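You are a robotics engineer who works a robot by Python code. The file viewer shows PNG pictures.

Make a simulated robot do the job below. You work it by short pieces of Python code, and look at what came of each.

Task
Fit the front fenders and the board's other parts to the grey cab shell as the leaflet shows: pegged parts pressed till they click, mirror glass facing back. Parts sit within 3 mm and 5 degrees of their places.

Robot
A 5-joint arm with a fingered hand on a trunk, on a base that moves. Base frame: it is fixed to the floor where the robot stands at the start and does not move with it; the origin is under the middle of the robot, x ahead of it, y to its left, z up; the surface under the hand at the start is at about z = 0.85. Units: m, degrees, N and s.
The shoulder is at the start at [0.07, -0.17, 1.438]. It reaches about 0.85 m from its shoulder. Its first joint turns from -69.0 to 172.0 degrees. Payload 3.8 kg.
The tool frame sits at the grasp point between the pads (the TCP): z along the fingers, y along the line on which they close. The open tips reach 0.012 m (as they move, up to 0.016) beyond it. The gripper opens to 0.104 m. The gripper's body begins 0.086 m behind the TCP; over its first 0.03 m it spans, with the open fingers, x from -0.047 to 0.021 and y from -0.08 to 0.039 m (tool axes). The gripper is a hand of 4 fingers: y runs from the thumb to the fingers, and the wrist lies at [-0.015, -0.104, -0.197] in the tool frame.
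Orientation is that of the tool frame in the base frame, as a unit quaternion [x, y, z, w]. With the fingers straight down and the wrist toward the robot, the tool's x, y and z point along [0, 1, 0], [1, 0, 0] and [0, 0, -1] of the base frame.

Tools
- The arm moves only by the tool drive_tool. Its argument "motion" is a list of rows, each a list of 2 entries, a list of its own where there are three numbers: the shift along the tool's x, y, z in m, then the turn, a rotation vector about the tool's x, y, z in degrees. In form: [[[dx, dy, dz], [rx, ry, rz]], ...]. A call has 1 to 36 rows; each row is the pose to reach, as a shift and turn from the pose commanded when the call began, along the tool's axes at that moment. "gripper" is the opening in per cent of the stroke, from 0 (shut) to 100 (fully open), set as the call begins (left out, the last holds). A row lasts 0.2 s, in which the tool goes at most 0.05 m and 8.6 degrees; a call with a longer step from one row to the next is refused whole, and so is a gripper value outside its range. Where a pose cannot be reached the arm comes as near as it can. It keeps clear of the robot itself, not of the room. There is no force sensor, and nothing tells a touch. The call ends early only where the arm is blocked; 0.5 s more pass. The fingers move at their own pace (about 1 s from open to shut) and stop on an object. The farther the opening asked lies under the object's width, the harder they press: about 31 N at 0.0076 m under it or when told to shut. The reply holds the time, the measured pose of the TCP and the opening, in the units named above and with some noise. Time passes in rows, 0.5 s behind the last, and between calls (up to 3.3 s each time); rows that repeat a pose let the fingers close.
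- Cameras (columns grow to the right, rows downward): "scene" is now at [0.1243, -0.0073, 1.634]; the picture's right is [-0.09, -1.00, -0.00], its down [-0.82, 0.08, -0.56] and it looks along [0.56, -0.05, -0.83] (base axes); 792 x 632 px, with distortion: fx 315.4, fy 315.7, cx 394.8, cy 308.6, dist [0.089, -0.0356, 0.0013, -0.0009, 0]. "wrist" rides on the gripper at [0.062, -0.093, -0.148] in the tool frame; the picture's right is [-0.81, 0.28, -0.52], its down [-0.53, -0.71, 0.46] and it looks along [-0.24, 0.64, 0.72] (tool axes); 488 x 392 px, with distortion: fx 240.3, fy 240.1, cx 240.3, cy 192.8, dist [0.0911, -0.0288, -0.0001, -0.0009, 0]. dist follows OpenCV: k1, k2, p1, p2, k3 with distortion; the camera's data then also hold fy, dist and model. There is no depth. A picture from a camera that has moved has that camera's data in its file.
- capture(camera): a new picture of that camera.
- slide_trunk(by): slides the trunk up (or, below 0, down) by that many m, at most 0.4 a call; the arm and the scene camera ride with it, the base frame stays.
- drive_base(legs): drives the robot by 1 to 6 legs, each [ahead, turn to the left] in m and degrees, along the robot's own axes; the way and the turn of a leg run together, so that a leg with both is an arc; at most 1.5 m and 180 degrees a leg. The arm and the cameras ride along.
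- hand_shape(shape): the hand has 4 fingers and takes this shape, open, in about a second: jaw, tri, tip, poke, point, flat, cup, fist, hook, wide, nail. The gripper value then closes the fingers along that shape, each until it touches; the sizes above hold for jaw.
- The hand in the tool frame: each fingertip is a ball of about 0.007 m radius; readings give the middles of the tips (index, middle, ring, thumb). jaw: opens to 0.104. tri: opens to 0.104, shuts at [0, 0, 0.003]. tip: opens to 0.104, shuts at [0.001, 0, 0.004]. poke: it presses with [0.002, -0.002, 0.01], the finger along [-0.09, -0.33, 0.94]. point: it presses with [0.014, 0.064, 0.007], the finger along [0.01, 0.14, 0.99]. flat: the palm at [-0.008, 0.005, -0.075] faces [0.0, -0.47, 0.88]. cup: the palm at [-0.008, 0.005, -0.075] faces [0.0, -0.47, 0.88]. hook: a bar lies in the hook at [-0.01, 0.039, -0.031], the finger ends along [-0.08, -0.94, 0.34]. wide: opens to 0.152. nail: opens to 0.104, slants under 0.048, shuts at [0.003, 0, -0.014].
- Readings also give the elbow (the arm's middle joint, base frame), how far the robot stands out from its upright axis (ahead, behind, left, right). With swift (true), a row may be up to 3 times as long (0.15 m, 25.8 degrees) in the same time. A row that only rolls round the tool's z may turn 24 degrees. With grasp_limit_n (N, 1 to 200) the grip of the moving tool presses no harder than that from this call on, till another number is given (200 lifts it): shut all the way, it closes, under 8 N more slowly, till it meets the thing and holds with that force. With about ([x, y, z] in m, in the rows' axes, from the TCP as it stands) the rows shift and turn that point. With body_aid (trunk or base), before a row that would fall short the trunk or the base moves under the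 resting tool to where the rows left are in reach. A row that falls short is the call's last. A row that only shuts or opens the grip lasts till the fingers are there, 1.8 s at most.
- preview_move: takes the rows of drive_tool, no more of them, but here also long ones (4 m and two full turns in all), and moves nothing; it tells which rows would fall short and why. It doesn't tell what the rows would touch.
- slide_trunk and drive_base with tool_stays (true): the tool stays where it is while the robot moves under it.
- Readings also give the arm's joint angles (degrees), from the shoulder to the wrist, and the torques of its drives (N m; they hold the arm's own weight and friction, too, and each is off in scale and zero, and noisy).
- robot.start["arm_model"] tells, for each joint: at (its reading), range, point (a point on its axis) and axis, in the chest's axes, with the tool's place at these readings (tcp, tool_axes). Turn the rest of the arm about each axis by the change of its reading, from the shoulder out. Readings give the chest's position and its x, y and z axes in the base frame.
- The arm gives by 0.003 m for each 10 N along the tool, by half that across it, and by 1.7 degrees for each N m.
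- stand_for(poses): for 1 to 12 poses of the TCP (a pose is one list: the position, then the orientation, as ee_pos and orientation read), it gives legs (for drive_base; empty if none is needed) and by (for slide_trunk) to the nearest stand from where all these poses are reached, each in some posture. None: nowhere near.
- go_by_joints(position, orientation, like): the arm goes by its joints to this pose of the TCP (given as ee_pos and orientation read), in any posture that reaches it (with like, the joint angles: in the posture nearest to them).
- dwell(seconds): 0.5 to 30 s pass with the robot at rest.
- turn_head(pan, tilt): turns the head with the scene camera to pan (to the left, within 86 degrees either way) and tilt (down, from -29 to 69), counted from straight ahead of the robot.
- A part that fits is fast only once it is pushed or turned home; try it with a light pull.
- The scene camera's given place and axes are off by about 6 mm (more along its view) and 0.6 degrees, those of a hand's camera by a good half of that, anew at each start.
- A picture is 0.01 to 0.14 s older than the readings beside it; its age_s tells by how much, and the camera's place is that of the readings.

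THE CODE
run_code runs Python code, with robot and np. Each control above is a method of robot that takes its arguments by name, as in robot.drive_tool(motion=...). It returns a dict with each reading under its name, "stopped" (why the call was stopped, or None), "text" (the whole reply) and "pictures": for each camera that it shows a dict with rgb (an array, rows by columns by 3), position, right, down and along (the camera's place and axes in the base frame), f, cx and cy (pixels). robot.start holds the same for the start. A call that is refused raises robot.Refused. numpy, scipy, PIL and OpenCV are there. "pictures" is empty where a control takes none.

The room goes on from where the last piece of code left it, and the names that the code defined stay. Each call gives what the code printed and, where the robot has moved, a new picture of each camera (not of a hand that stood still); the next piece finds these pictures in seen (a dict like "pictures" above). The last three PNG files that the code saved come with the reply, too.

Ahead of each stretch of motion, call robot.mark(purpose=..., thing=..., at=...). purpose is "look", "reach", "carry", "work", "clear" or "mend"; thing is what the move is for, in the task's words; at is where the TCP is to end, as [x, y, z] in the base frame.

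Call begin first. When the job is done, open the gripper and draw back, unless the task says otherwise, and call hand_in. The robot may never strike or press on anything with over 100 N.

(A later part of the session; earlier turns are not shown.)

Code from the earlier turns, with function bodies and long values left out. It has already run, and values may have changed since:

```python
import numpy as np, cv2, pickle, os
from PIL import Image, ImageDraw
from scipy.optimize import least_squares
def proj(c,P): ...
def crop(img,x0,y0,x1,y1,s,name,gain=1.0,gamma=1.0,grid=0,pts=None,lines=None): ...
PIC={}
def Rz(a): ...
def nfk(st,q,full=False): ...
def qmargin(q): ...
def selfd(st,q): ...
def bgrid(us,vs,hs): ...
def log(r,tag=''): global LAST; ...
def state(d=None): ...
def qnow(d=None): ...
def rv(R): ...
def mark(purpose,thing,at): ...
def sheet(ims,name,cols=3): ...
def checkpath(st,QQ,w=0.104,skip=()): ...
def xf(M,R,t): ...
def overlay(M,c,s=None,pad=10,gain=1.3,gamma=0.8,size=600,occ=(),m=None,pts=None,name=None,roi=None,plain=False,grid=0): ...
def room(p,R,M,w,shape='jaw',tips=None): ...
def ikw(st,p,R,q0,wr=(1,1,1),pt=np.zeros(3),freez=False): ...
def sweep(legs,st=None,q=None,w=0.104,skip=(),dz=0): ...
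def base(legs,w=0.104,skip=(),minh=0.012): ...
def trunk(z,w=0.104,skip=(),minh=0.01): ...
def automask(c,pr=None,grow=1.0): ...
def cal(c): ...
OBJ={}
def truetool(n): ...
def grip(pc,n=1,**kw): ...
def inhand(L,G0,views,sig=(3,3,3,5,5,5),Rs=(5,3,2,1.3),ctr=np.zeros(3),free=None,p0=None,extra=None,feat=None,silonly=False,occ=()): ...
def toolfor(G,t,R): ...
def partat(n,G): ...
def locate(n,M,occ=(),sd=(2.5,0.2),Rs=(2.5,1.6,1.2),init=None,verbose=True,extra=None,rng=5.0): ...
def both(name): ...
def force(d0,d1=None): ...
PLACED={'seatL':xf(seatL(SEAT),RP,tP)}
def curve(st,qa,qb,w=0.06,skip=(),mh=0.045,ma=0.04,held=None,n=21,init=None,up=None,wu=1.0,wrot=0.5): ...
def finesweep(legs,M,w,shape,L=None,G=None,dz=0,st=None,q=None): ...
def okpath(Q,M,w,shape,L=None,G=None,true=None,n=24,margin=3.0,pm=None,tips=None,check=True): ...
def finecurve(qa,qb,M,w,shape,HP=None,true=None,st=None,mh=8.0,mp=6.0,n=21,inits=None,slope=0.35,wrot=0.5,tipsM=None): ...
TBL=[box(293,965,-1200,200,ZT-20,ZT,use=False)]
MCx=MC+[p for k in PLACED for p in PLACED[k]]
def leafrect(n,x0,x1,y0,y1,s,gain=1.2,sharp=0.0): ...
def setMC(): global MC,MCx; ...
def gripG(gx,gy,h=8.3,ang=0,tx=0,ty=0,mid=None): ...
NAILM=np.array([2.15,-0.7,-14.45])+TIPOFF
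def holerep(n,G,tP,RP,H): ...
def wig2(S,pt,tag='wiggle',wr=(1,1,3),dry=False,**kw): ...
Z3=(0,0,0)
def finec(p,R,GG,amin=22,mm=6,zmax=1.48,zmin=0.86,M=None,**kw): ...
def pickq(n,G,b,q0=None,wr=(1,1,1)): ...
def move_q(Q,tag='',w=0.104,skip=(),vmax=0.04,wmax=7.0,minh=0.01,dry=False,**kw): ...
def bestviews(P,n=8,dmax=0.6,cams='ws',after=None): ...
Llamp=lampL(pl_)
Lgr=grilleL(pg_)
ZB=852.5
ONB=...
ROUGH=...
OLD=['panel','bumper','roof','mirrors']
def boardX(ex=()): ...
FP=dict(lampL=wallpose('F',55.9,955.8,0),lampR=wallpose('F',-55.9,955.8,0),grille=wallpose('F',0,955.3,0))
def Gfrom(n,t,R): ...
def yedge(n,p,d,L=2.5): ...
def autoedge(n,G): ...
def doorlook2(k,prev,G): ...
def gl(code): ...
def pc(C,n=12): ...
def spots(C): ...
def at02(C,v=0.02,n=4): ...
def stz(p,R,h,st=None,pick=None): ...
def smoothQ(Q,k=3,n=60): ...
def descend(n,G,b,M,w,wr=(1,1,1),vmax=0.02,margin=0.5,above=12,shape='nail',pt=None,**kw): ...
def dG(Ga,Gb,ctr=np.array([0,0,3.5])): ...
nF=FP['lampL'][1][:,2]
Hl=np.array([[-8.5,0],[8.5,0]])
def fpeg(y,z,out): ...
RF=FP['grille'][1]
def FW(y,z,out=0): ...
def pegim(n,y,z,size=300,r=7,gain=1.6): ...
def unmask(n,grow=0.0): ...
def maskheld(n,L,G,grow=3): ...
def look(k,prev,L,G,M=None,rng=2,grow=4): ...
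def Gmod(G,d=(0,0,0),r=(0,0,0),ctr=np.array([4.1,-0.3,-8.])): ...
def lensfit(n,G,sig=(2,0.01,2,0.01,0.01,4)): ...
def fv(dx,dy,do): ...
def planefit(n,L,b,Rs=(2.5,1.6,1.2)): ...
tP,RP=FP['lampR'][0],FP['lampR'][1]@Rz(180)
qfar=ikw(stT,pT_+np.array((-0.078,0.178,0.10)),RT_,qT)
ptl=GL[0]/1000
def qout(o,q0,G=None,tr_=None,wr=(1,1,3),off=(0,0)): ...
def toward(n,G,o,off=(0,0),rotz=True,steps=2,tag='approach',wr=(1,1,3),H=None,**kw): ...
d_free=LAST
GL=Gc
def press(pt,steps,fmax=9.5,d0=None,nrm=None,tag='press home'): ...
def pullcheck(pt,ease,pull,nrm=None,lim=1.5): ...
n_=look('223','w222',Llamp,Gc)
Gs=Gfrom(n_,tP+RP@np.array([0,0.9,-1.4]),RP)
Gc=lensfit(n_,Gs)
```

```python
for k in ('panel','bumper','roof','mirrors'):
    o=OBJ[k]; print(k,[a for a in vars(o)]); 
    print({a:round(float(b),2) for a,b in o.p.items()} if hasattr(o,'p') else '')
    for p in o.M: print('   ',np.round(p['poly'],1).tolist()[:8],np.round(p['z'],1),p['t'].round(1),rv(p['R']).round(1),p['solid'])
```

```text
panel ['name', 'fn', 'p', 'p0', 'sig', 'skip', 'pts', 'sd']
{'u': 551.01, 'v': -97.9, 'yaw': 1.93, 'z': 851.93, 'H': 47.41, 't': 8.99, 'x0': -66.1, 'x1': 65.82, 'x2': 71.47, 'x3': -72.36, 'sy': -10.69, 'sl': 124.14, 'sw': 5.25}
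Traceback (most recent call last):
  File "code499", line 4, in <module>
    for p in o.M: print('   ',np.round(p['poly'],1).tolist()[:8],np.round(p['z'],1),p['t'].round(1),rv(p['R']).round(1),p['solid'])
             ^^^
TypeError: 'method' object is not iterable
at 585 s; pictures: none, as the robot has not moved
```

```python
for k in ('panel','bumper','roof','mirrors'):
    o=OBJ[k]; print(k,{a:round(float(b),2) for a,b in o.p.items()})
    if k in('panel','bumper'):
        for p in o.M(): print('   ',np.round(p['poly'],1).tolist()[:8],np.round(p['z'],1),p['t'].round(1),rv(p['R']).round(1),p['solid'])
vp=bestviews(np.array([551,-97.9,858]),6,cams='w'); vb=bestviews(np.array([627.3,-206,862]),6,cams='w'); print(vp,vb)
```

```text
panel {'u': 551.01, 'v': -97.9, 'yaw': 1.93, 'z': 851.93, 'H': 47.41, 't': 8.99, 'x0': -66.1, 'x1': 65.82, 'x2': 71.47, 'x3': -72.36, 'sy': -10.69, 'sl': 124.14, 'sw': 5.25}
    [[-66.1, -23.7], [65.8, -23.7], [71.5, 23.7], [-72.4, 23.7]] [0. 9.] [551.  -97.9 851.9] [0.  0.  1.9] True
    [[-62.1, -13.3], [62.1, -13.3], [62.1, -8.1], [-62.1, -8.1]] [9.3 9.3] [551.  -97.9 851.9] [0.  0.  1.9] False
bumper {'u': 627.35, 'v': -206.07, 'yaw': 87.95, 'z': 851.91, 'L': 150.18, 'H': 21.89, 't': 13.11, 'wy': -0.03, 'wl': 35.47, 'ww': 11.8, 'ox': 48.01, 'oy': -0.16, 'ol': 17.65, 'ow': 6.66}
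    [[-75.1, -10.9], [75.1, -10.9], [75.1, 10.9], [-75.1, 10.9]] [ 0.  13.1] [ 627.3 -206.1  851.9] [ 0.  0. 88.] True
    [[-17.7, -5.9], [17.7, -5.9], [17.7, 5.9], [-17.7, 5.9]] [13.5 13.5] [ 627.3 -206.1  851.9] [ 0.  0. 88.] False
    [[39.2, -3.5], [56.8, -3.5], [56.8, 3.2], [39.2, 3.2]] [13.5 13.5] [ 627.3 -206.1  851.9] [ 0.  0. 88.] False
    [[-56.8, -3.5], [-39.2, -3.5], [-39.2, 3.2], [-56.8, 3.2]] [13.5 13.5] [ 627.3 -206.1  851.9] [ 0.  0. 88.] False
roof {'u': 750.84, 'v': -268.79, 'yaw': 9.46, 'z': 853.85, 'L': 141.92, 'W': 153.45, 't': 6.32, 'kx': -3.4, 'kl': 42.48, 'kw': 42.28, 'kh': 21.89, 'vl': 21.63, 'vw': 135.19, 'vz': 5.99, 'bx': -50.99, 'by': 54.19, 'hx': 52.93, 'hy': 8.98, 'pz': 10.47}
mirrors {'u1': 518.41, 'v1': 32.36, 'yaw1': -64.94, 'u2': 732.86, 'v2': -162.64, 'yaw2': -67.39, 'z': 852.2, 'fa': 13.31, 'fb': 24.06, 'fh': 7.79, 'h0': 15.12, 'h1': 41.92, 'ha': 7.52, 'hb': 18.32, 'hx': 0.0}
[(np.float64(0.54), 'w58', 12, 79, True), (np.float64(0.6), 'w57', 16, 78, True), (np.float64(0.61), 'w63', 59, 63, True), (np.float64(0.66), 'w146', -153, 45, True), (np.float64(0.66), 'w147', -153, 45, True), (np.float64(0.67), 'w61', 28, 71, True)] [(np.float64(0.98), 'w146', 166, 33, True), (np.float64(0.98), 'w147', 166, 33, True), (np.float64(1.03), 'w148', 166, 35, True), (np.float64(1.11), 'w145', 166, 40, True), (np.float64(1.26), 'w177', 86, 24, True), (np.float64(1.35), 'w176', 86, 29, True)]
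at 585 s; pictures: none, as the robot has not moved
```

```python
Mp=OBJ['panel'].M()
a_=overlay(Mp,'w58',size=700,gain=1.3,pad=15,plain=True); b_=overlay(Mp,'w63',size=700,gain=1.3,pad=15)
c_=leafrect('w5',165,250,215,300,9); d_=leafrect('w5',195,285,125,215,8.5)
sheet([a_,b_,c_,d_],'/workdir/a.png',2)
```

```text
at 585 s; pictures: a.png
```

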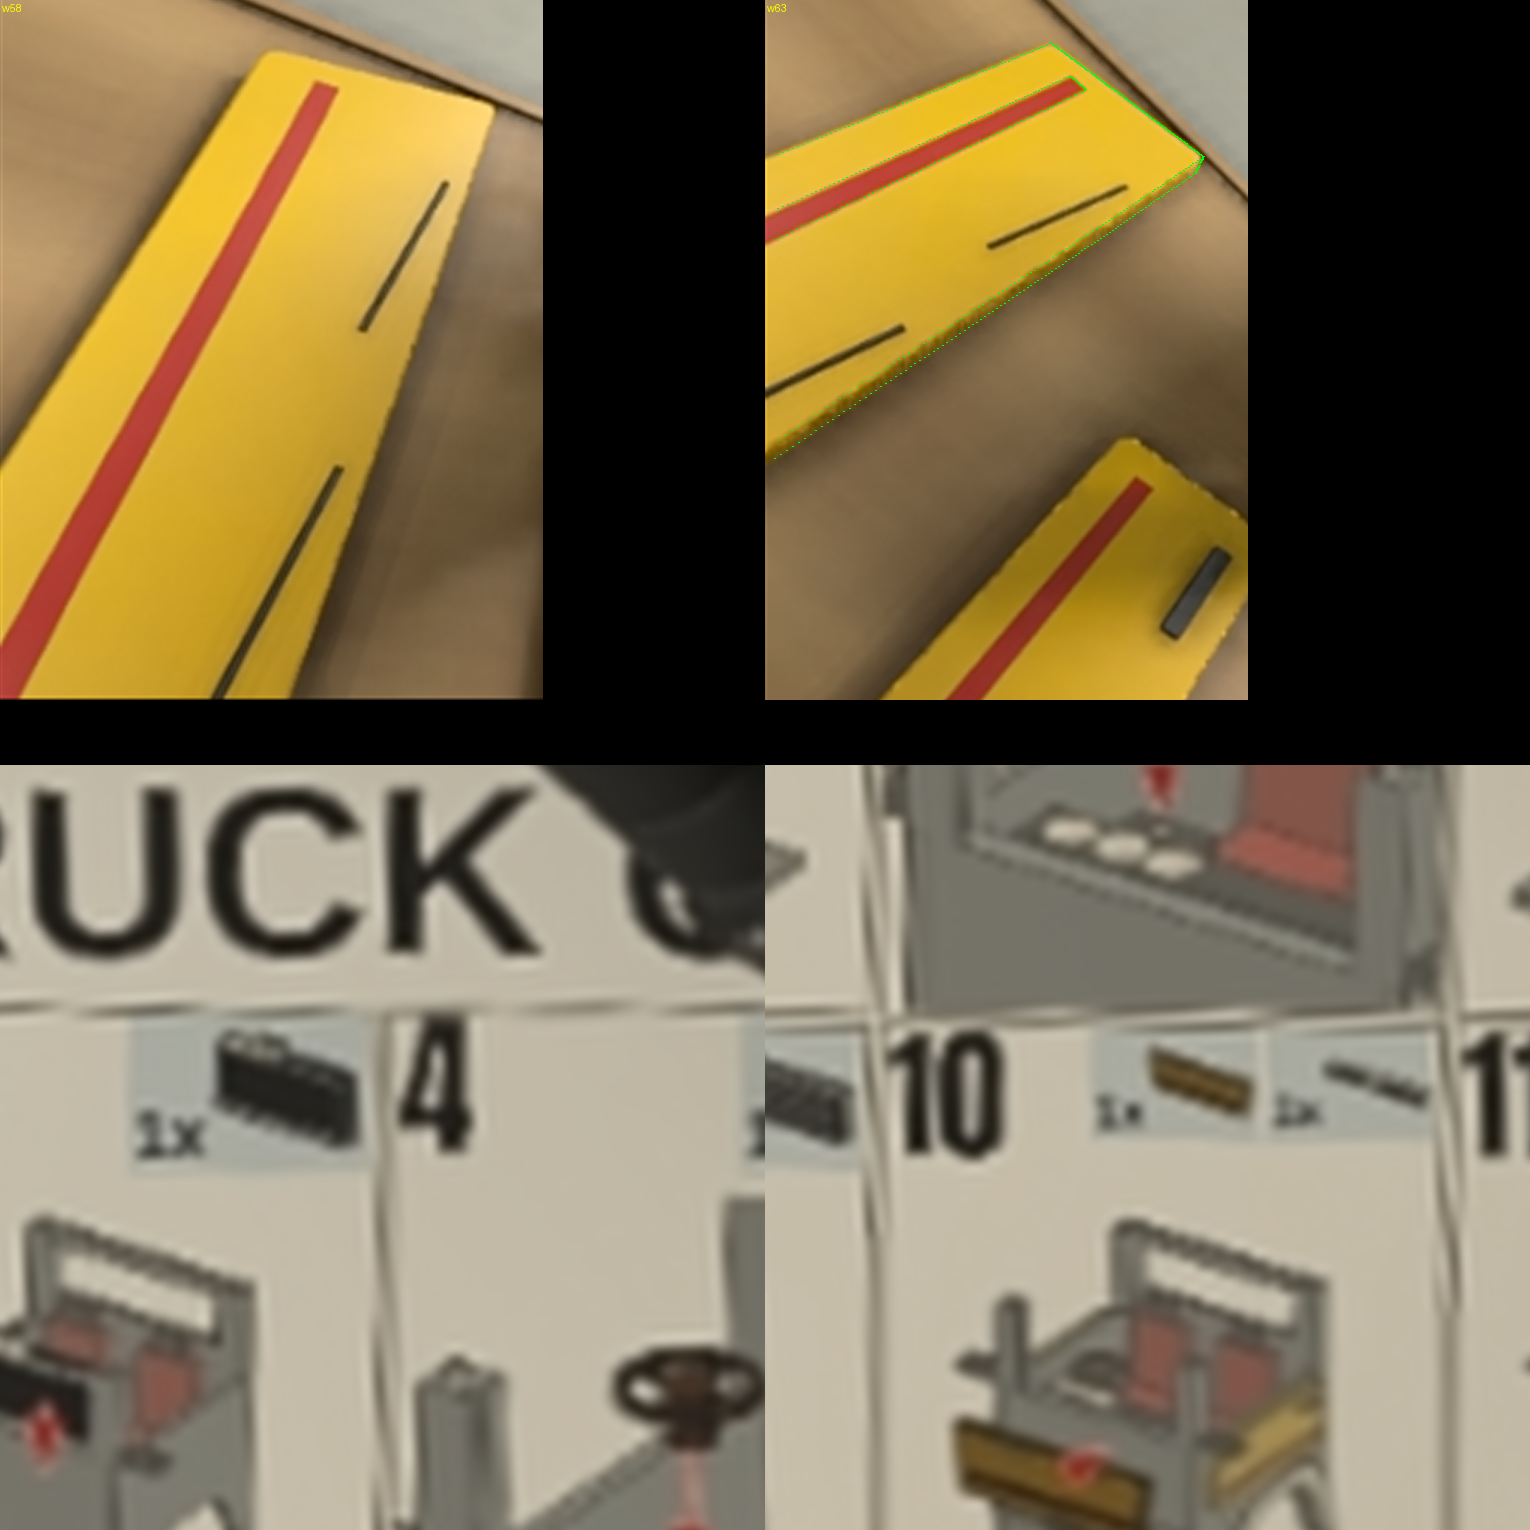

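```python
def localize(M,t,R):
    return xf(M,R.T,-R.T@t)
for k,nm in (('panel','Lpan'),('bumper','Lbum')):
    o=OBJ[k]; t_=np.array([o.p['u'],o.p['v'],o.p['z']]); R_=Rz(o.p['yaw']); L_=localize(o.M(),t_,R_)
    for p in L_[1:]: p['decal']=Lgr[1].get('decal',True)
    globals()[nm]=L_; ONB[k]=(L_,(np.array([t_[0],t_[1],ZB]),R_)); OLD.remove(k)
print(Lgr[1].keys(),Lpan[1].keys(),OLD)
FP['panel']=(FW(-0.5,1004.8),RF); FP['bumper']=(FW(0,921.8),RF)
Vs=np.round(np.arange(-0.34,0.10,0.04)+0.0192-0.02,4); GV=bgrid([0.022],Vs,np.arange(-60,100,2.0)); RES={}
for name,w in (('grille',34),('panel',47),('bumper',28)):
    for ang in (180,0):
        G=gripG(0,0,h=ONB[name][0][0]['z'][1]+2.8,ang=ang,mid=NAILM)
        p_,R_=toolfor(G,*ONB[name][1]); rm=room(p_*1000,R_,boardX((name,)),w,'nail')
        Cp=finec(p_,R_,GV,hc=-0.06,zmax=1.47); print(name,ang,'room',{k:v for k,v in rm.items() if v<12},'pick',spots(Cp))
        if not len(Cp): continue
        for s_ in ((0,180) if name!='panel' else (0,)):
            p2,R2_=toolfor(G,FP[name][0],FP[name][1]@Rz(s_)); rm2=room(p2*1000,R2_,MCx+TBL,w-10,'nail')
            Cq=finec(p2,R2_,GV,hc=-0.06,zmax=1.47); RES[name,ang,s_]=(G,Cp,Cq); print('     sym',s_,'tool y',R2_[:,1].round(0),'room',{k:v for k,v in rm2.items() if v<12},spots(Cq))
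```

```text
dict_keys(['A', 'B', 'N1', 'N2', 'poly', 'z', 'R', 't', 'rho', 'use', 'solid', 'smooth', 'decal']) dict_keys(['A', 'B', 'N1', 'N2', 'poly', 'z', 'R', 't', 'rho', 'use', 'solid', 'smooth', 'decal']) ['roof', 'mirrors']
grille 180 room {'index': 5.5, 'thumb': 3.9} pick [-0.34, -0.3, -0.26, -0.22, -0.18, -0.14, -0.1, -0.06, -0.02, 0.02, 0.06, 0.1]
     sym 0 tool y [-0. -0.  1.] room {'index': 5.6, 'thumb': 4.0, 'wrist': 7.9, 'cam': 8.1} [-0.34, -0.3, -0.26, -0.22, -0.18, -0.14, -0.1, -0.06, -0.02, 0.02, 0.06, 0.1]
     sym 180 tool y [ 0.  0. -1.] room {'index': 5.6, 'thumb': 4.0} [-0.3, -0.26, -0.22, -0.18, -0.14, -0.1, -0.06, -0.02, 0.02, 0.06, 0.1]
grille 0 room {'index': 5.5, 'middle': -1.8, 'ring': 2.1, 'thumb': 3.9} pick []
panel 180 room {'index': 4.8, 'thumb': 3.2} pick [-0.34, -0.3, -0.26, -0.22, -0.18, -0.14, -0.1, -0.06, -0.02, 0.02, 0.06, 0.1]
     sym 0 tool y [-0. -0.  1.] room {'index': 5.1, 'thumb': 3.3} [-0.34, -0.3, -0.26, -0.22, -0.18, -0.14, -0.1, -0.06, -0.02, 0.02, 0.06, 0.1]
panel 0 room {'index': 4.8, 'thumb': 3.2} pick [-0.34, -0.3, -0.26, -0.22, -0.18, -0.14, -0.1, -0.06, -0.02, 0.02, 0.06, 0.1]
     sym 0 tool y [ 0.  0. -1.] room {'index': 4.9, 'thumb': 3.5} [-0.26, -0.22, -0.18, -0.14, -0.1, -0.06, -0.02, 0.02, 0.06, 0.1]
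bumper 180 room {'index': 9.0, 'thumb': 4.1} pick []
bumper 0 room {'index': 8.3, 'thumb': 7.4} pick [-0.34, -0.3, -0.26, -0.22, -0.18, -0.14, -0.1, -0.06, -0.02, 0.02, 0.06, 0.1]
     sym 0 tool y [ 0.  0. -1.] room {'index': 9.4, 'thumb': 7.4} [-0.3, -0.26, -0.22, -0.18, -0.14, -0.1, -0.06, -0.02, 0.02, 0.06, 0.1]
     sym 180 tool y [-0. -0.  1.] room {'index': 9.0, 'thumb': 7.8, 'wrist': -16.2, 'cam': 6.0} [-0.34, -0.3, -0.26, -0.22, -0.18, -0.14, -0.1, -0.06, -0.02, 0.02, 0.06, 0.1]
at 585 s; pictures: none, as the robot has not moved
```

```python
def best(C,v,n=3,zmin=1.15):
    C=C[(np.abs(C[:,1]-v)<0.005)&(C[:,3]>zmin)]
    if not len(C): print('     -'); return
    sc=np.linalg.norm(C[:,9:12],axis=1)+0.05*np.maximum(0,20-qmargin(C[:,4:9]))+np.maximum(0,0.04-C[:,13])*50; C=C[np.argsort(sc)]; out=[C[0]]
    for r in C[1:]:
        if all(abs(r[2]-o[2])>11 or abs(r[3]-o[3])>0.12 for o in out): out.append(r)
    pc(np.array(out),n)
for v in (0.02,-0.10,-0.18,-0.26):
    print('==== v',v)
    for key in (('grille',180,180),('panel',0,0),('bumper',0,0)):
        print(key[0],'pick'); best(RES[key][1],v,2); print('   place'); best(RES[key][2],v,2)
```

```text
==== v 0.02
grille pick
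  u 0.02 v 0.02 h  -8 z 1.326 q [ 41. -11.  44. -50. -13.] sens [ 0.3 -1.  -0.2] arm 0.070
  u 0.02 v 0.02 h  74 z 1.457 q [-40.  51.  49.  -3. 100.] sens [ 1.4  0.3 -0.7] arm 0.070
   place
  u 0.02 v 0.02 h   8 z 1.431 q [ -33.   57.   55.   27. -118.] sens [ 1.9 -1.8 -2.4] arm 0.070
  u 0.02 v 0.02 h -18 z 1.170 q [-35. 104.  96.   8. -86.] sens [-6.4  2.   4.3] arm 0.070
panel pick
  u 0.02 v 0.02 h  46 z 1.455 q [ -3.  28.  75. -97. 129.] sens [ 0.1 -1.2  0.9] arm 0.070
   place
  u 0.02 v 0.02 h   6 z 1.465 q [ -34.   60.   60.   24. -116.] sens [ 2.1 -1.7 -2.5] arm 0.070
  u 0.02 v 0.02 h -22 z 1.153 q [-31. 114.  97.  11. -78.] sens [-4.   1.3  2. ] arm 0.070
bumper pick
  u 0.02 v 0.02 h  56 z 1.469 q [-38.  50.  62. -14.  93.] sens [ 1.2  0.1 -0.3] arm 0.070
  u 0.02 v 0.02 h -18 z 1.409 q [ 35. -10.  40. -39. -13.] sens [-0.  -1.  -0.2] arm 0.070
   place
  u 0.02 v 0.02 h   8 z 1.401 q [ -33.   57.   54.   28. -118.] sens [ 1.8 -1.8 -2.4] arm 0.070
==== v -0.1
grille pick
  u 0.02 v -0.10 h  22 z 1.429 q [ 29.   7.  46. -39.  11.] sens [ 0.2 -1.   0.1] arm 0.070
  u 0.02 v -0.10 h  86 z 1.465 q [-42.  49.  52. -13. 110.] sens [ 1.   0.6 -0.3] arm 0.070
   place
  u 0.02 v -0.10 h   4 z 1.456 q [ -34.   49.   80.    5. -128.] sens [ 1.4 -0.4 -1.3] arm 0.070
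  u 0.02 v -0.10 h  -6 z 1.331 q [ -39.   70.  105.  -10. -113.] sens [ 4.1  0.4 -3.1] arm 0.070
panel pick
  u 0.02 v -0.10 h  56 z 1.460 q [   2.   24.   70. -101.  137.] sens [ 0.2 -1.2  0.8] arm 0.070
   place
  u 0.02 v -0.10 h   0 z 1.454 q [ -37.   57.   92.   -2. -123.] sens [ 2.  -0.2 -1.6] arm 0.070
  u 0.02 v -0.10 h -22 z 1.169 q [-30. 117. 122. -13. -75.] sens [-4.3 -0.8  2.4] arm 0.070
bumper pick
  u 0.02 v -0.10 h  62 z 1.457 q [-39.  50.  77. -32.  98.] sens [1.  0.3 0.2] arm 0.070
  u 0.02 v -0.10 h  22 z 1.465 q [ 10.  16.  65. -41.  26.] sens [ 0.3 -1.   0.3] arm 0.070
   place
  u 0.02 v -0.10 h   6 z 1.450 q [ -32.   45.   73.   10. -131.] sens [ 1.2 -0.5 -1.2] arm 0.070
  u 0.02 v -0.10 h  -4 z 1.327 q [ -38.   65.  101.   -8. -117.] sens [ 2.9  0.1 -2.3] arm 0.070
==== v -0.18
grille pick
  u 0.02 v -0.18 h  44 z 1.467 q [ 21.  20.  45. -35.  32.] sens [ 0.4 -0.8  0.4] arm 0.070
  u 0.02 v -0.18 h  34 z 1.318 q [ 23.  15.  77. -66.  23.] sens [ 0.4 -1.2  0.3] arm 0.051
   place
  u 0.02 v -0.18 h   2 z 1.439 q [ -35.   43.   97.  -10. -135.] sens [ 1.3 -0.  -0.8] arm 0.070
  u 0.02 v -0.18 h -16 z 1.159 q [-34. 108. 136. -33. -81.] sens [-6.1 -3.8  4.4] arm 0.070
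panel pick
  u 0.02 v -0.18 h  62 z 1.459 q [   8.   23.   63. -102.  140.] sens [ 0.1 -1.1  0.7] arm 0.070
   place
  u 0.02 v -0.18 h   0 z 1.451 q [ -37.   49.  105.  -16. -131.] sens [ 1.6  0.2 -1. ] arm 0.070
  u 0.02 v -0.18 h -20 z 1.152 q [-28. 123. 137. -28. -68.] sens [-3.7 -2.   2.3] arm 0.070
bumper pick
  u 0.02 v -0.18 h  68 z 1.468 q [-34.  46.  77. -39.  98.] sens [0.9 0.2 0.5] arm 0.070
  u 0.02 v -0.18 h  52 z 1.468 q [-13.  35.  76. -44.  68.] sens [ 0.8 -0.5  0.7] arm 0.070
   place
  u 0.02 v -0.18 h   4 z 1.447 q [ -32.   38.   87.   -3. -139.] sens [ 1.  -0.2 -0.7] arm 0.070
  u 0.02 v -0.18 h  -4 z 1.304 q [ -39.   60.  117.  -24. -122.] sens [ 2.7  0.9 -1.5] arm 0.070
==== v -0.26
grille pick
  u 0.02 v -0.26 h  58 z 1.456 q [ 16.  27.  49. -40.  47.] sens [ 0.5 -0.8  0.6] arm 0.070
  u 0.02 v -0.26 h  46 z 1.305 q [ 22.  21.  79. -70.  34.] sens [ 0.5 -1.2  0.4] arm 0.047
   place
  u 0.02 v -0.26 h   2 z 1.436 q [ -34.   31.  106.  -21. -147.] sens [ 0.9 -0.  -0.3] arm 0.070
  u 0.02 v -0.26 h  -2 z 1.287 q [ -38.   56.  134.  -43. -125.] sens [ 2.5  1.5 -0.7] arm 0.070
panel pick
  u 0.02 v -0.26 h  68 z 1.460 q [  17.   22.   52. -101.  144.] sens [-0.  -1.1  0.7] arm 0.070
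   place
  u 0.02 v -0.26 h   0 z 1.410 q [ -36.   41.  122.  -32. -139.] sens [ 1.4  0.4 -0.4] arm 0.070
bumper pick
  u 0.02 v -0.26 h  68 z 1.469 q [-22.  40.  77. -48.  88.] sens [ 0.8 -0.2  0.8] arm 0.070
  u 0.02 v -0.26 h  56 z 1.422 q [-11.  35.  86. -58.  70.] sens [ 0.8 -0.7  0.8] arm 0.060
   place
  u 0.02 v -0.26 h   2 z 1.411 q [ -33.   30.  105.  -19. -148.] sens [ 0.8 -0.  -0.3] arm 0.070
  u 0.02 v -0.26 h  -2 z 1.266 q [ -38.   52.  133.  -41. -129.] sens [ 2.3  1.2 -0.6] arm 0.070
at 585 s; pictures: none, as the robot has not moved
```

```python
GG_=gripG(0,0,h=12.2,ang=180,mid=NAILM); pG,RG=toolfor(GG_,*ONB['grille'][1])
st=state(); C=finec(pG,RG,bgrid([st[0]],[st[1]],np.arange(-13,0,2.)),hc=-0.06); pc(C); print(selfd(C[:,:4],C[:,4:9]))
p0,R0=nfk(st,qnow()); q1=ikw(st,p0+nF*0.03,R0,qnow())
qw=ikw(st,p0+np.array([-0.075,0.17,0.09]),R0,qfar)
Q=smoothQ([q1]+finecurve(q1,qw,MCx+TBL,34,'nail',true=None,mh=25),2.5); okpath(Q,MCx+TBL,34,'nail',true=truetool('w223'),margin=2)
stP=st.copy(); stP[2]=-9; stP[3]=1.338; legs=[[0,stP[2]-st[2]]]
print(sweep(legs,q=qw,w=0.04,skip=('cab',)),finesweep(legs,MCx+boardX(),34,'nail',q=qw))
qpre=ikw(stP,pG+[0,0,0.045],RG,C[np.argmin(np.abs(C[:,2]+9)),4:9]); Q2=curve(stP,qw,qpre,w=0.035,mh=0.035); P=np.array([nfk(stP,q)[0] for q in Q2]); print((P[::5]*1000).round(0)); print(checkpath(stP,np.array(Q2),0.04,('parts',)))
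```

```text
u 0.02 v 0.02 h  -9 z 1.345 q [ 43. -11.  38. -45. -14.] sens [ 0.3 -1.  -0.2] arm 0.070
  u 0.02 v 0.02 h  -7 z 1.306 q [ 39. -10.  53. -56. -13.] sens [ 0.2 -1.1 -0.2] arm 0.070
  u 0.02 v 0.02 h  -5 z 1.231 q [ 39.  -9.  68. -71. -11.] sens [ 0.2 -1.2 -0.1] arm 0.036
[0.1277 0.1145 0.1155]
room {'index': (6.3, 0.0), 'middle': (11.3, 0.0), 'ring': (19.4, 0.0), 'thumb': (5.9, 0.0)} qm 20.8
fine sweep {'hand': 12.1}
{'hand': 0.074, 'arm': 0.139, 'umax': 0.025, 'end': array([ 0.0248,  0.0194, -9.    ,  1.2536])} 12.1
[[ 512. -329. 1131.]
 [ 541. -327. 1104.]
 [ 578. -317. 1074.]
 [ 618. -300. 1042.]
 [ 653. -271. 1014.]
 [ 680. -228.  988.]
 [ 698. -177.  960.]
 [ 703. -129.  925.]]
{'hand': 0.036, 'at': 0.97, 'arm': 0.115, 'self': 0.039, 'qm': 11.0}
at 585 s; pictures: none, as the robot has not moved
```

```python
stU=st.copy(); stU[3]=1.338
assert finesweep([],MCx,34,'nail',q=qw,dz=0.085)>15 and finesweep(legs,MCx,34,'nail',q=qw,st=stU)>15
mark('clear','headlamp',nfk(st,qw)[0])
r=move_q(Q,'clear',w=0.035,skip=('cab','table'),gripper=32.5,grasp_limit_n=200); assert not r['stopped']
mark('reach','grille',pG)
r=trunk(1.338,w=0.035,skip=('cab',))
r=base([[0,(-8.7-state()[2])/0.985]],w=0.035,skip=('cab',))
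stP=state(); qG=ikw(stP,pG,RG,qpre); print('left',rv(RG.T@nfk(stP,qG)[1])); qpre=ikw(stP,pG+[0,0,0.045],RG,qG)
Q2=curve(stP,qnow(),qpre,w=0.035,mh=0.035); okpath(Q2,MCx+boardX(),34,'nail',margin=8)
r=move_q(Q2,'to grille',w=0.035,skip=('parts',)); assert not r['stopped']
w_,s_=both('224'); locate('w224',boardX()); unmask('w224')
bL=planefit('w224',Lgr,ONB['grille'][1]); o=pickq('w224',GG_,bL)
overlay(boardX(),'w224',size=1000,gain=1.4,roi=(0,0,488,392),name='/workdir/a.png')
```

```text
fine sweep {}
fine sweep {'hand': 54.0}
[7] rows {'hand': 0.179, 'at': 0.99, 'arm': 0.037, 'self': 0.133, 'qm': 20.8} every row is in reach
t 587.1 stop None | st [  0.0251   0.0195 -30.7565   1.2535] q [-13.   48.8 123.6 -24.6 147. ] 
  tcp [ 0.3425 -0.4817  1.0492] y [ 0.2101 -0.9557 -0.2064] z [0.9767 0.2144 0.0014] w 0.0332 nail
trunk None [  0.024    0.0197 -30.7621   1.3376]
{'hand': 0.154, 'arm': 0.146, 'umax': 0.024, 'end': array([ 0.024 ,  0.0197, -8.364 ,  1.3376])}
base None [ 0.0243  0.0199 -8.9845  1.3375]
left [-0.0117  0.0543 -0.0371]
room {} qm 11.0
[20] rows {'hand': 0.036, 'at': 0.99, 'arm': 0.07, 'self': 0.039, 'qm': 11.0} every row is in reach
t 595.0 stop None | st [ 0.0242  0.02   -8.9902  1.3375] q [ 40.6 -12.   52.3 -57.3 -14.2] 
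  tcp [ 0.6969 -0.0955  0.8966] y [0.9836 0.1804 0.0017] z [-0.0006  0.0128 -0.9999] w 0.0332 nail
w224 n 718 mad 0.28 true-cam [-1.2 -1.7 -1.3] [0.13 0.08 0.48] true-ee [ 0.5  0.1 -1.9] true-fk [-1.2 -1.7 -1.3]
u=-0.01(0.03) v=0.43(0.08) yaw=0.48(0.11)
   w224:n413/0.14
[697.2 -90.1 852.5] [[1.2, 23.2, 54.9], [2.1, -25.7, 56.6]]
z 1.3528 [ 44.1 -11.3  33.7 -42.  -13.7] left [ 0. -0. -0.] room (309.7, 360.7)
at 595 s; pictures: scene, wrist, a.png
```

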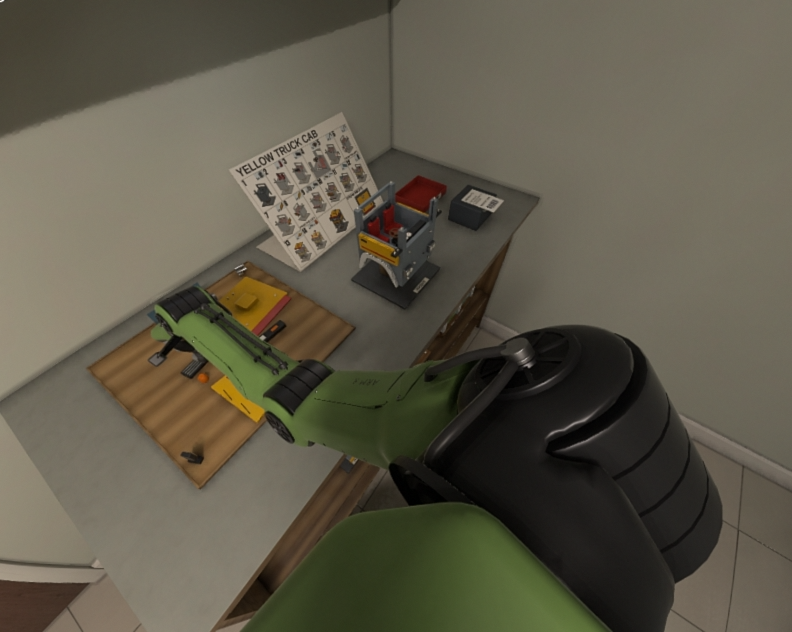

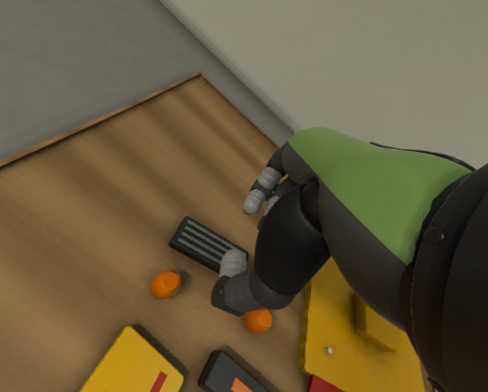

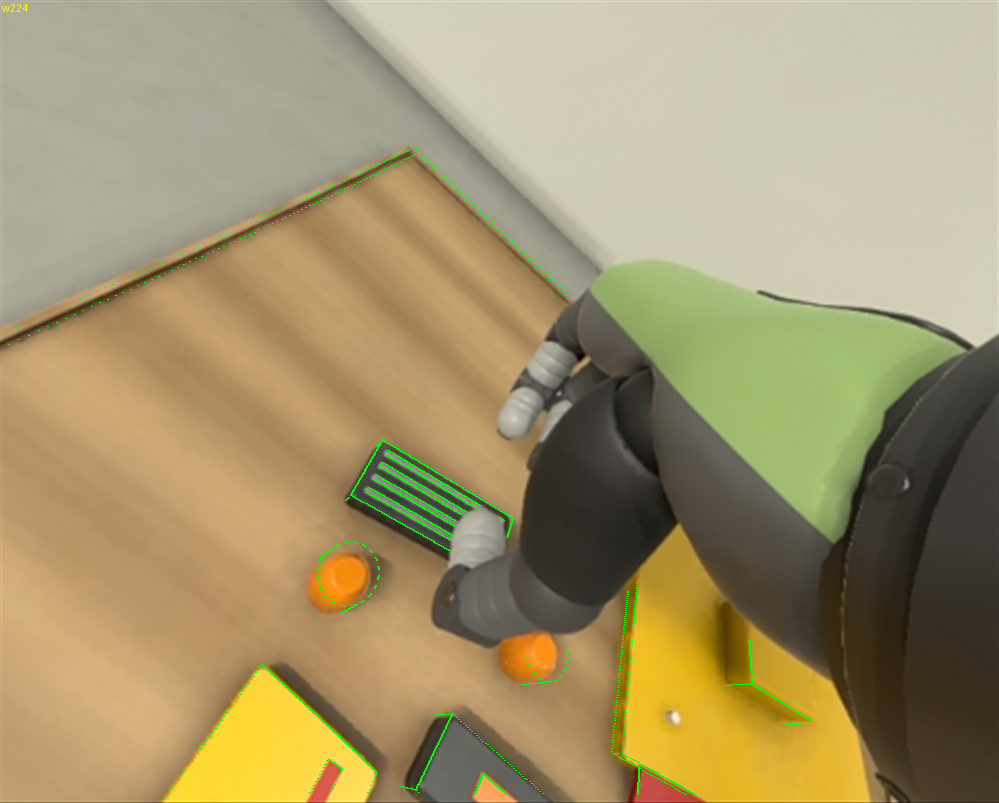

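```python
B1=np.array([675,-153,862.]); B2=np.array([652.5,-75.5,862.])
vs1=bestviews(B1,14,cams='w'); vs2=bestviews(B2,14,cams='w'); print([(v[1],v[0]) for v in vs1]); print([(v[1],v[0]) for v in vs2])
def around(n,P,r=20,size=300,gain=1.2,lines=None):
    c=cal(n); uv=proj(c,np.array([P])/1000)[0]; im=crop(c,uv[0]-r,uv[1]-r,uv[0]+r,uv[1]+r,size/2/r,None,gain,0.9,lines=lines); ImageDraw.Draw(im).text((2,2),n,fill=(0,255,255)); return im
sheet([around(n,B2) for n in ('w207','w208','w215','w224')]+[around(v[1],B2) for v in vs2[:2]]+[around(n,B1) for n in ('w207','w224')]+[around(v[1],B1) for v in vs1[:4]],'/workdir/a.png',6)
print(ROUGH['beacon2'][0]['z'],ROUGH['beacon2'][0]['t'])
```

```text
[('w207', np.float64(1.01)), ('w147', np.float64(1.04)), ('w146', np.float64(1.05)), ('w177', np.float64(1.08)), ('w148', np.float64(1.09)), ('w145', np.float64(1.17)), ('w176', np.float64(1.17)), ('w178', np.float64(1.21)), ('w3', np.float64(1.21)), ('w2', np.float64(1.57))]
[('w120', np.float64(0.5)), ('w208', np.float64(0.72)), ('w224', np.float64(0.72)), ('w207', np.float64(0.87)), ('w177', np.float64(0.88)), ('w146', np.float64(0.89)), ('w147', np.float64(0.89)), ('w148', np.float64(0.93)), ('w176', np.float64(0.97)), ('w145', np.float64(1.01)), ('w178', np.float64(1.01)), ('w157', np.float64(1.51)), ('w159', np.float64(1.51)), ('w160', np.float64(1.52))]
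(852.5, 872) [0. 0. 0.]
at 595 s; pictures: a.png
```

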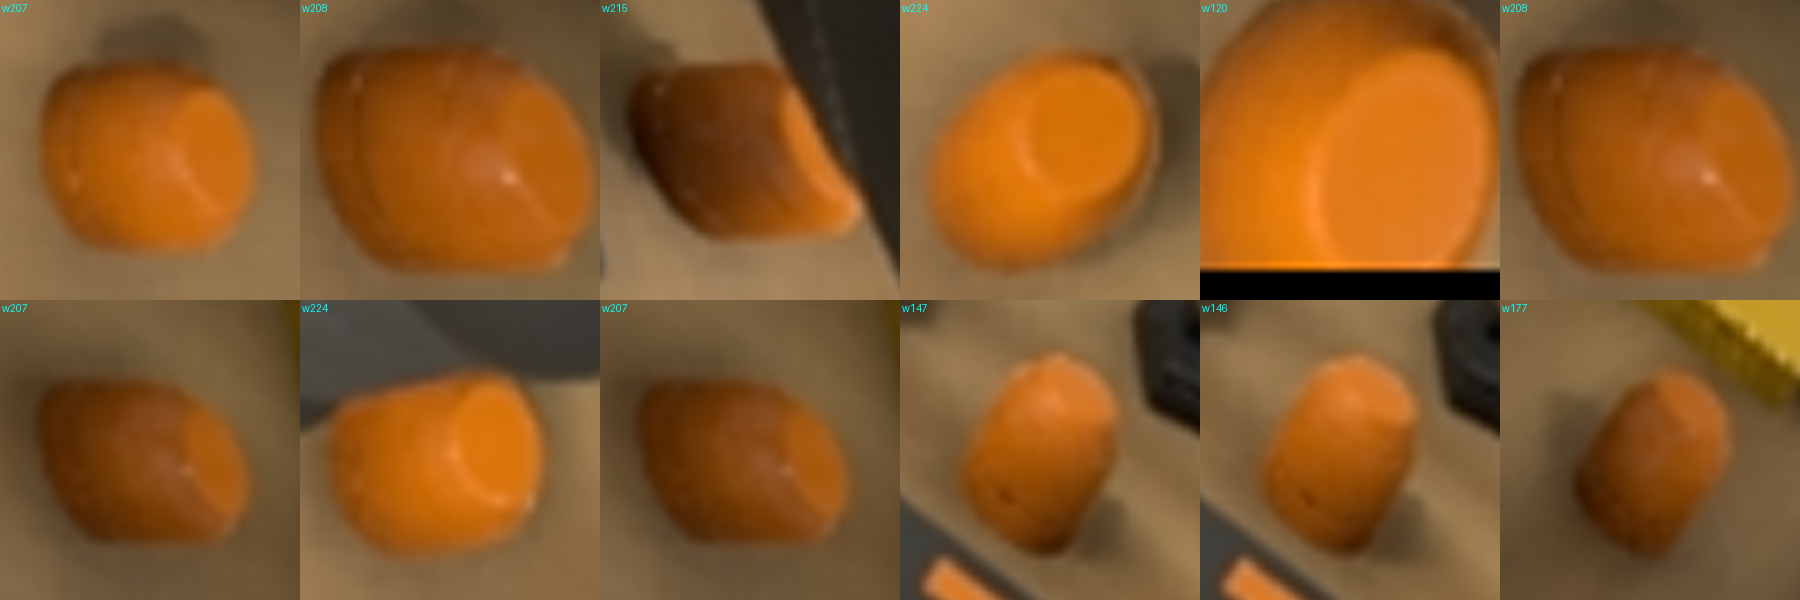

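```python
from scipy.spatial import ConvexHull
from scipy import ndimage as ni
def orange(I): I=I.astype(float); return (I[...,0]-1.0*I[...,1]-0.6*I[...,2])/(I[...,0]+12)
def contour(n,P,feat,thr,r=22,k=4,occ=True):
    c=cal(n); uv=proj(c,np.array([P])/1000)[0]; x0,y0=uv-r; Mx=np.array([[1/k,0,x0],[0,1/k,y0]])
    I=cv2.warpAffine(np.asarray(c['rgb'],np.float32),Mx,(2*r*k,2*r*k),flags=cv2.INTER_CUBIC|cv2.WARP_INVERSE_MAP); Fm=feat(I); m=ni.binary_fill_holes(Fm>thr); lab,_=ni.label(m)
    l=lab[r*k,r*k]
    if l==0: return np.zeros((0,2))
    cs=max(cv2.findContours((lab==l).astype(np.uint8),cv2.RETR_EXTERNAL,cv2.CHAIN_APPROX_NONE)[0],key=len)[::4,0].astype(float)
    ok=(cs.min(1)>1)&(cs.max(1)<2*r*k-2); pts=cs/k+[x0,y0]
    if occ and c.get('mask') is not None:
        mk=ni.binary_dilation(PIC[n]['mask'],iterations=2); H,W=mk.shape; ok&=~mk[np.clip(pts[:,1].round().astype(int),0,H-1),np.clip(pts[:,0].round().astype(int),0,W-1)]&(pts[:,1]<H-2)
    return pts[ok]
def hulld(c,X,pts):
    h=ConvexHull(proj(c,X/1000)); return (pts@h.equations[:,:2].T+h.equations[:,2]).max(1)
def beaconpts(r0,h1,r1,h2,na=28):
    a=np.linspace(0,2*np.pi,na,endpoint=False); s=np.linspace(0,1,5); prof=[(r0-0.5,0),(r0,0.7)]+[(r0-(r0-r1)*x**1.7,h1+(h2-h1)*x) for x in s]
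    return np.concatenate([np.c_[r*np.cos(a),r*np.sin(a),np.full(na,z)] for r,z in prof])
V2=['w207','w208','w215','w224','w146','w177','w120']; V1=['w207','w224','w146','w147','w177','w145']
for n in set(V1+V2):
    if PIC[n].get('own') is not None: unmask(n,0.5)
D=[(n,0,contour(n,B1,orange,0.2)) for n in V1]+[(n,1,contour(n,B2,orange,0.2)) for n in V2]; print([(n,len(p),PIC[n].get('own') is not None) for n,i,p in D])
def fB(x):
    X=beaconpts(*x[4:8]); return np.concatenate([hulld(cal(n),X+[x[2*i],x[2*i+1],ZB],p) for n,i,p in D if len(p)])
o=least_squares(fB,[675,-153,651,-75,9,10,6,19],loss='soft_l1',f_scale=0.4); xb_=o.x; print(xb_.round(2),np.median(np.abs(o.fun)))
ims=[]
for n,i,p in D:
    X=beaconpts(*xb_[4:8])+[xb_[2*i],xb_[2*i+1],ZB]; uv=proj(cal(n),X/1000); h=ConvexHull(uv); ims.append(around(n,[B1,B2][i],lines=[uv[np.r_[h.vertices,h.vertices[:1]]],(p,(0,0,255))] if len(p) else None,size=250))
sheet(ims,'/workdir/a.png',7)
```

```text
[('w207', 77, True), ('w224', 34, True), ('w146', 65, True), ('w147', 64, True), ('w177', 62, True), ('w145', 57, True), ('w207', 82, True), ('w208', 104, True), ('w215', 19, True), ('w224', 84, True), ('w146', 109, True), ('w177', 69, True), ('w120', 65, True)]
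[ 673.73 -152.37  652.25  -75.75    8.55   12.32    6.06   18.97] 0.23351619891207065
at 595 s; pictures: a.png
```

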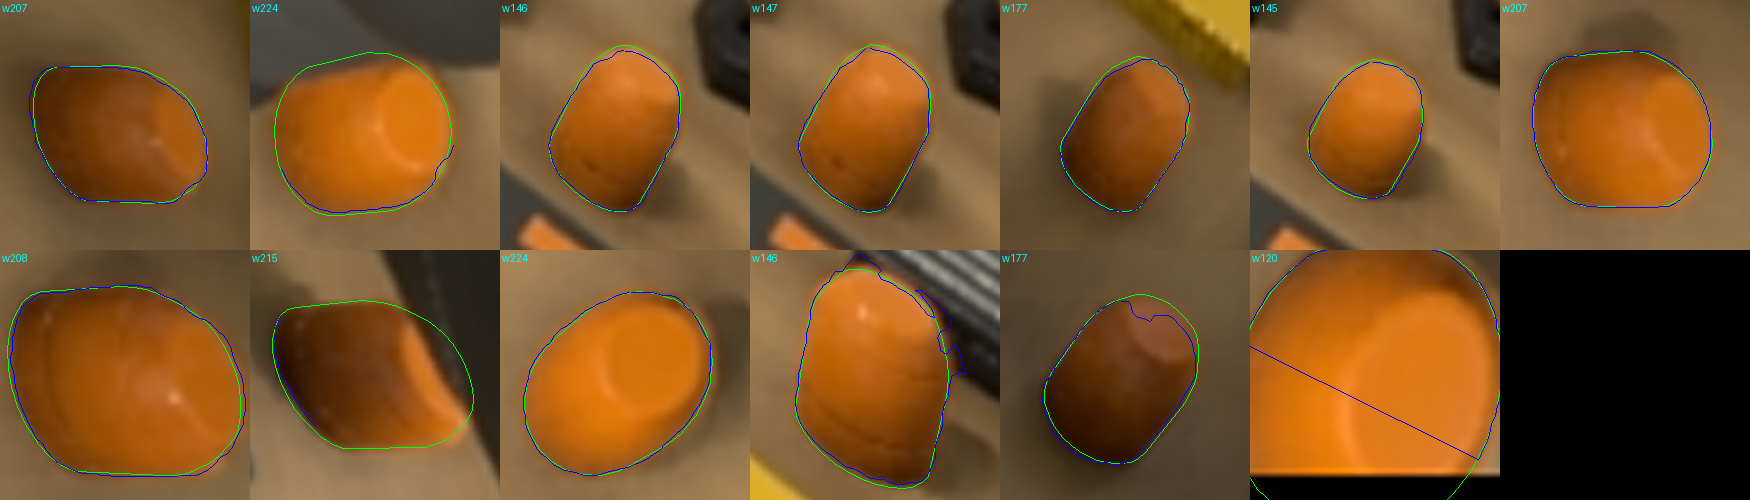

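```python
BEAC=dict(p1=xb_[:2].copy(),p2=xb_[2:4].copy(),shape=xb_[4:8].copy())
descend('w224',GG_,bL,boardX(('grille',)),33,above=15)
d_free=LAST
n_=look('225','w224',Lgr,GG_,M=boardX(('grille',))); bL=planefit(n_,Lgr,bL); G0=Gfrom(n_,*bL); print(G0[0].round(1),rv(G0[1]@GG_[1].T).round(1),GG_[0].round(1))
overlay(xf(Lgr,bL[1],bL[0]),n_,size=700,gain=1.6,pad=20,name='/workdir/a.png')
```

```text
left [-0.05  0.21 -0.14]
room {'index': (5.3, 1.0), 'middle': (16.7, 1.0), 'ring': (20.7, 1.0), 'thumb': (3.6, 1.0)} qm 11.0
[4] rows {'hand': 0.211, 'at': 0.54, 'arm': 0.07, 'self': 0.118, 'qm': 11.0} every row is in reach
t 596.3 stop None | st [ 0.0243  0.0199 -8.9902  1.3375] q [ 42.5 -11.6  39.9 -47.  -13.9] 
  tcp [ 0.6977 -0.0935  0.8533] y [ 0.9844  0.176  -0.001 ] z [-0.0013  0.0015 -1.    ] w 0.0332 nail
w225 n 276 mad 0.41 true-cam [-0.2 -3.2 -0.9] [ 0.32 -0.05  0.33] true-ee [ 0.5 -0.9 -2.6] true-fk [-0.2 -3.2 -0.9]
u=-0.50(0.03) v=-1.28(0.07) yaw=-0.43(0.11)
   w225:n443/0.21
[696.7 -91.4 852.5] [[-0.9, 24.9, 10.9], [0.1, -24.0, 12.7]]
[ 3.3 -0.9 -1.7] [-0.  -0.5  0.5] [ 3.8 -0.6 -1.8]
at 596 s; pictures: scene, wrist, a.png
```

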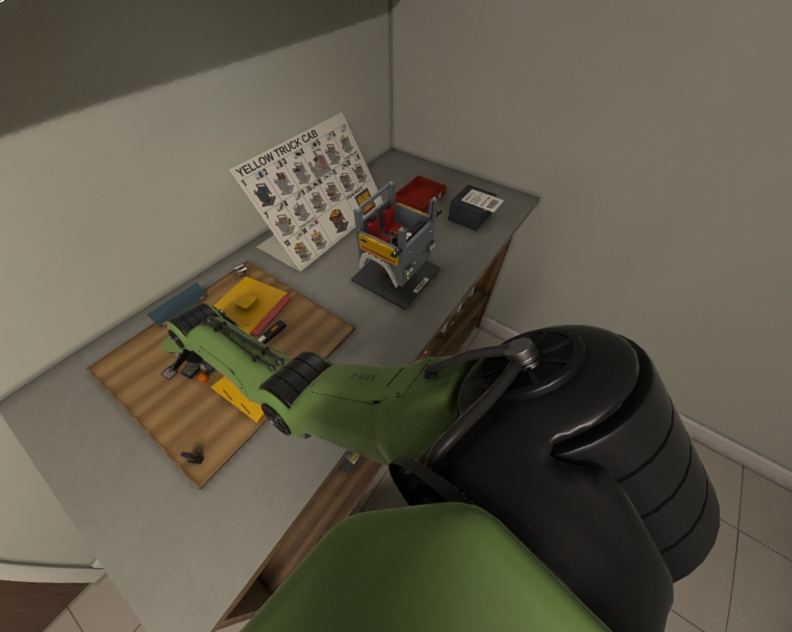

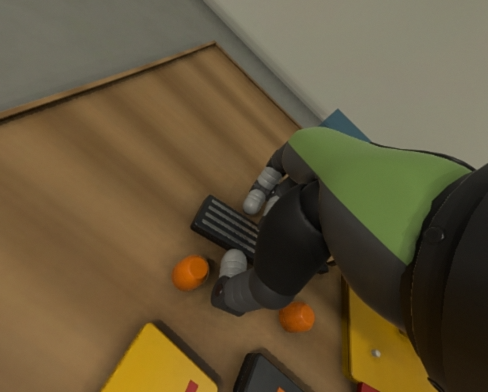

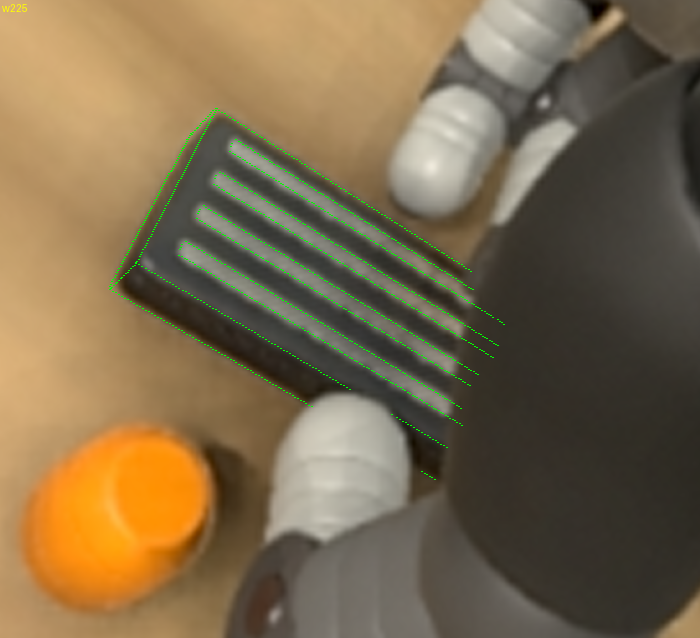

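```python
THEN=np.array([(270,208),(257,232),(253,262),(258,300),(300,315),(335,260),(310,185),(285,192)])
def unmask(n,grow=0.0):
    c=PIC[n]; automask(c,truetool('w'+n[1:]),grow)
    if n[0]=='w' and c['read']['shape'] in('nail','tip'):
        m=c['mask'].astype(np.uint8); cv2.fillPoly(m,[THEN],1); c['mask']=m>0
r=grip(0,1,grasp_limit_n=5); r=grip(0,1,grasp_limit_n=15); print(force(d_free))
n_=look('226','w225',Lgr,G0,M=boardX(('grille',))); bL=planefit(n_,Lgr,bL); G0=Gfrom(n_,*bL); print(G0[0].round(1),rv(G0[1]@GG_[1].T).round(1))
tP,RP=FP['grille'][0],FP['grille'][1]@Rz(180); pT_,RT_=toolfor(G0,tP,RP); st=state()
C=finec(pT_,RT_,bgrid([st[0]],[st[1]],np.arange(4,14,2.)),hc=-0.06); pc(C)
mark('carry','grille',pT_)
r=trunk(1.432,w=0.025,skip=('parts','table')); assert r['gripper_width']>0.017
r=base([[0,(8.3-state()[2])/0.985]],w=0.025,skip=('parts',))
n_=look('227','w226',Lgr,G0,M=boardX(('grille',)),rng=4)
def partfit(n,L,G,sig=(2,0.01,2,3,6,3),Rs=(2.2,1.5,1.1),ref=None):
    unmask(n,-0.5); G2=inhand(L,G,[n],sig=sig,Rs=Rs,ctr=np.array([4.1,-0.3,-8.])); print(G2[0].round(2),rv(G2[1]@(G if ref is None else ref)[1].T).round(1)); return G2
GL=partfit(n_,Lgr,G0,ref=GG_)
overlay(xf(Lgr,*partat(n_,GL)[::-1]),n_,size=700,gain=1.6,pad=20,name='/workdir/a.png')
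```

```text
grip None 0.0227 [[0.0015, 0.0179, -0.0141], [-0.0091, -0.002, -0.0512], [-0.0252, -0.0063, -0.0593], [0.0036, -0.0195, -0.0152]]
grip None 0.0206 [[0.0016, 0.018, -0.0131], [-0.0085, -0.0036, -0.0572], [-0.0254, -0.0049, -0.0656], [0.0024, -0.0207, -0.0149]]
[ 0.5  0.3 -1.7]
w226 n 277 mad 0.32 true-cam [-0.5 -3.4 -1.4] [0.28 0.   0.32] true-ee [-0.7 -0.9 -2.7] true-fk [-0.5 -3.4 -1.4]
u=-0.09(0.03) v=-0.25(0.07) yaw=-0.21(0.12)
   w226:n402/0.26
[696.6 -91.6 852.5] [[-0.2, 19.3, 11.5], [-0.6, -19.4, 13.3]]
[ 3.2 -1.2 -1.1] [-0.  -0.4  0.7]
  u 0.02 v 0.02 h   4 z 1.404 q [ -35.   62.   64.   21. -116.] sens [ 2.2 -1.6 -2.5] arm 0.070
  u 0.02 v 0.02 h   6 z 1.420 q [ -34.   59.   59.   24. -117.] sens [ 2.  -1.7 -2.4] arm 0.070
  u 0.02 v 0.02 h   8 z 1.435 q [ -32.   56.   54.   27. -119.] sens [ 1.8 -1.8 -2.3] arm 0.070
  u 0.02 v 0.02 h  10 z 1.448 q [ -31.   54.   48.   30. -120.] sens [ 1.7 -1.9 -2.3] arm 0.070
  u 0.02 v 0.02 h  12 z 1.459 q [ -29.   52.   43.   34. -121.] sens [ 1.6 -2.2 -2.5] arm 0.070
trunk None [ 0.0239  0.0181 -8.9902  1.4326]
{'hand': 0.087, 'arm': 0.168, 'umax': 0.024, 'end': array([0.0239, 0.0181, 8.5633, 1.4326])}
base None [0.0238 0.0187 8.7139 1.4325]
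w227 n 15 mad 0.26 true-cam [ 0.1 -0.4 -3.8] [-0.    0.   -0.01] true-ee [ 0.2 -0.8 -3.7] true-fk [ 0.1 -0.4 -3.8]
tx=-0.23(0.06) ty=-0.00(0.01) tz=1.00(0.04) rx=-2.64(0.24) ry=-3.19(0.53) rz=0.12(0.32)
   w227:n614/0.18
[ 2.59 -0.86 -0.11] [-2.7 -3.6  0.8]
at 602 s; pictures: scene, wrist, a.png
```

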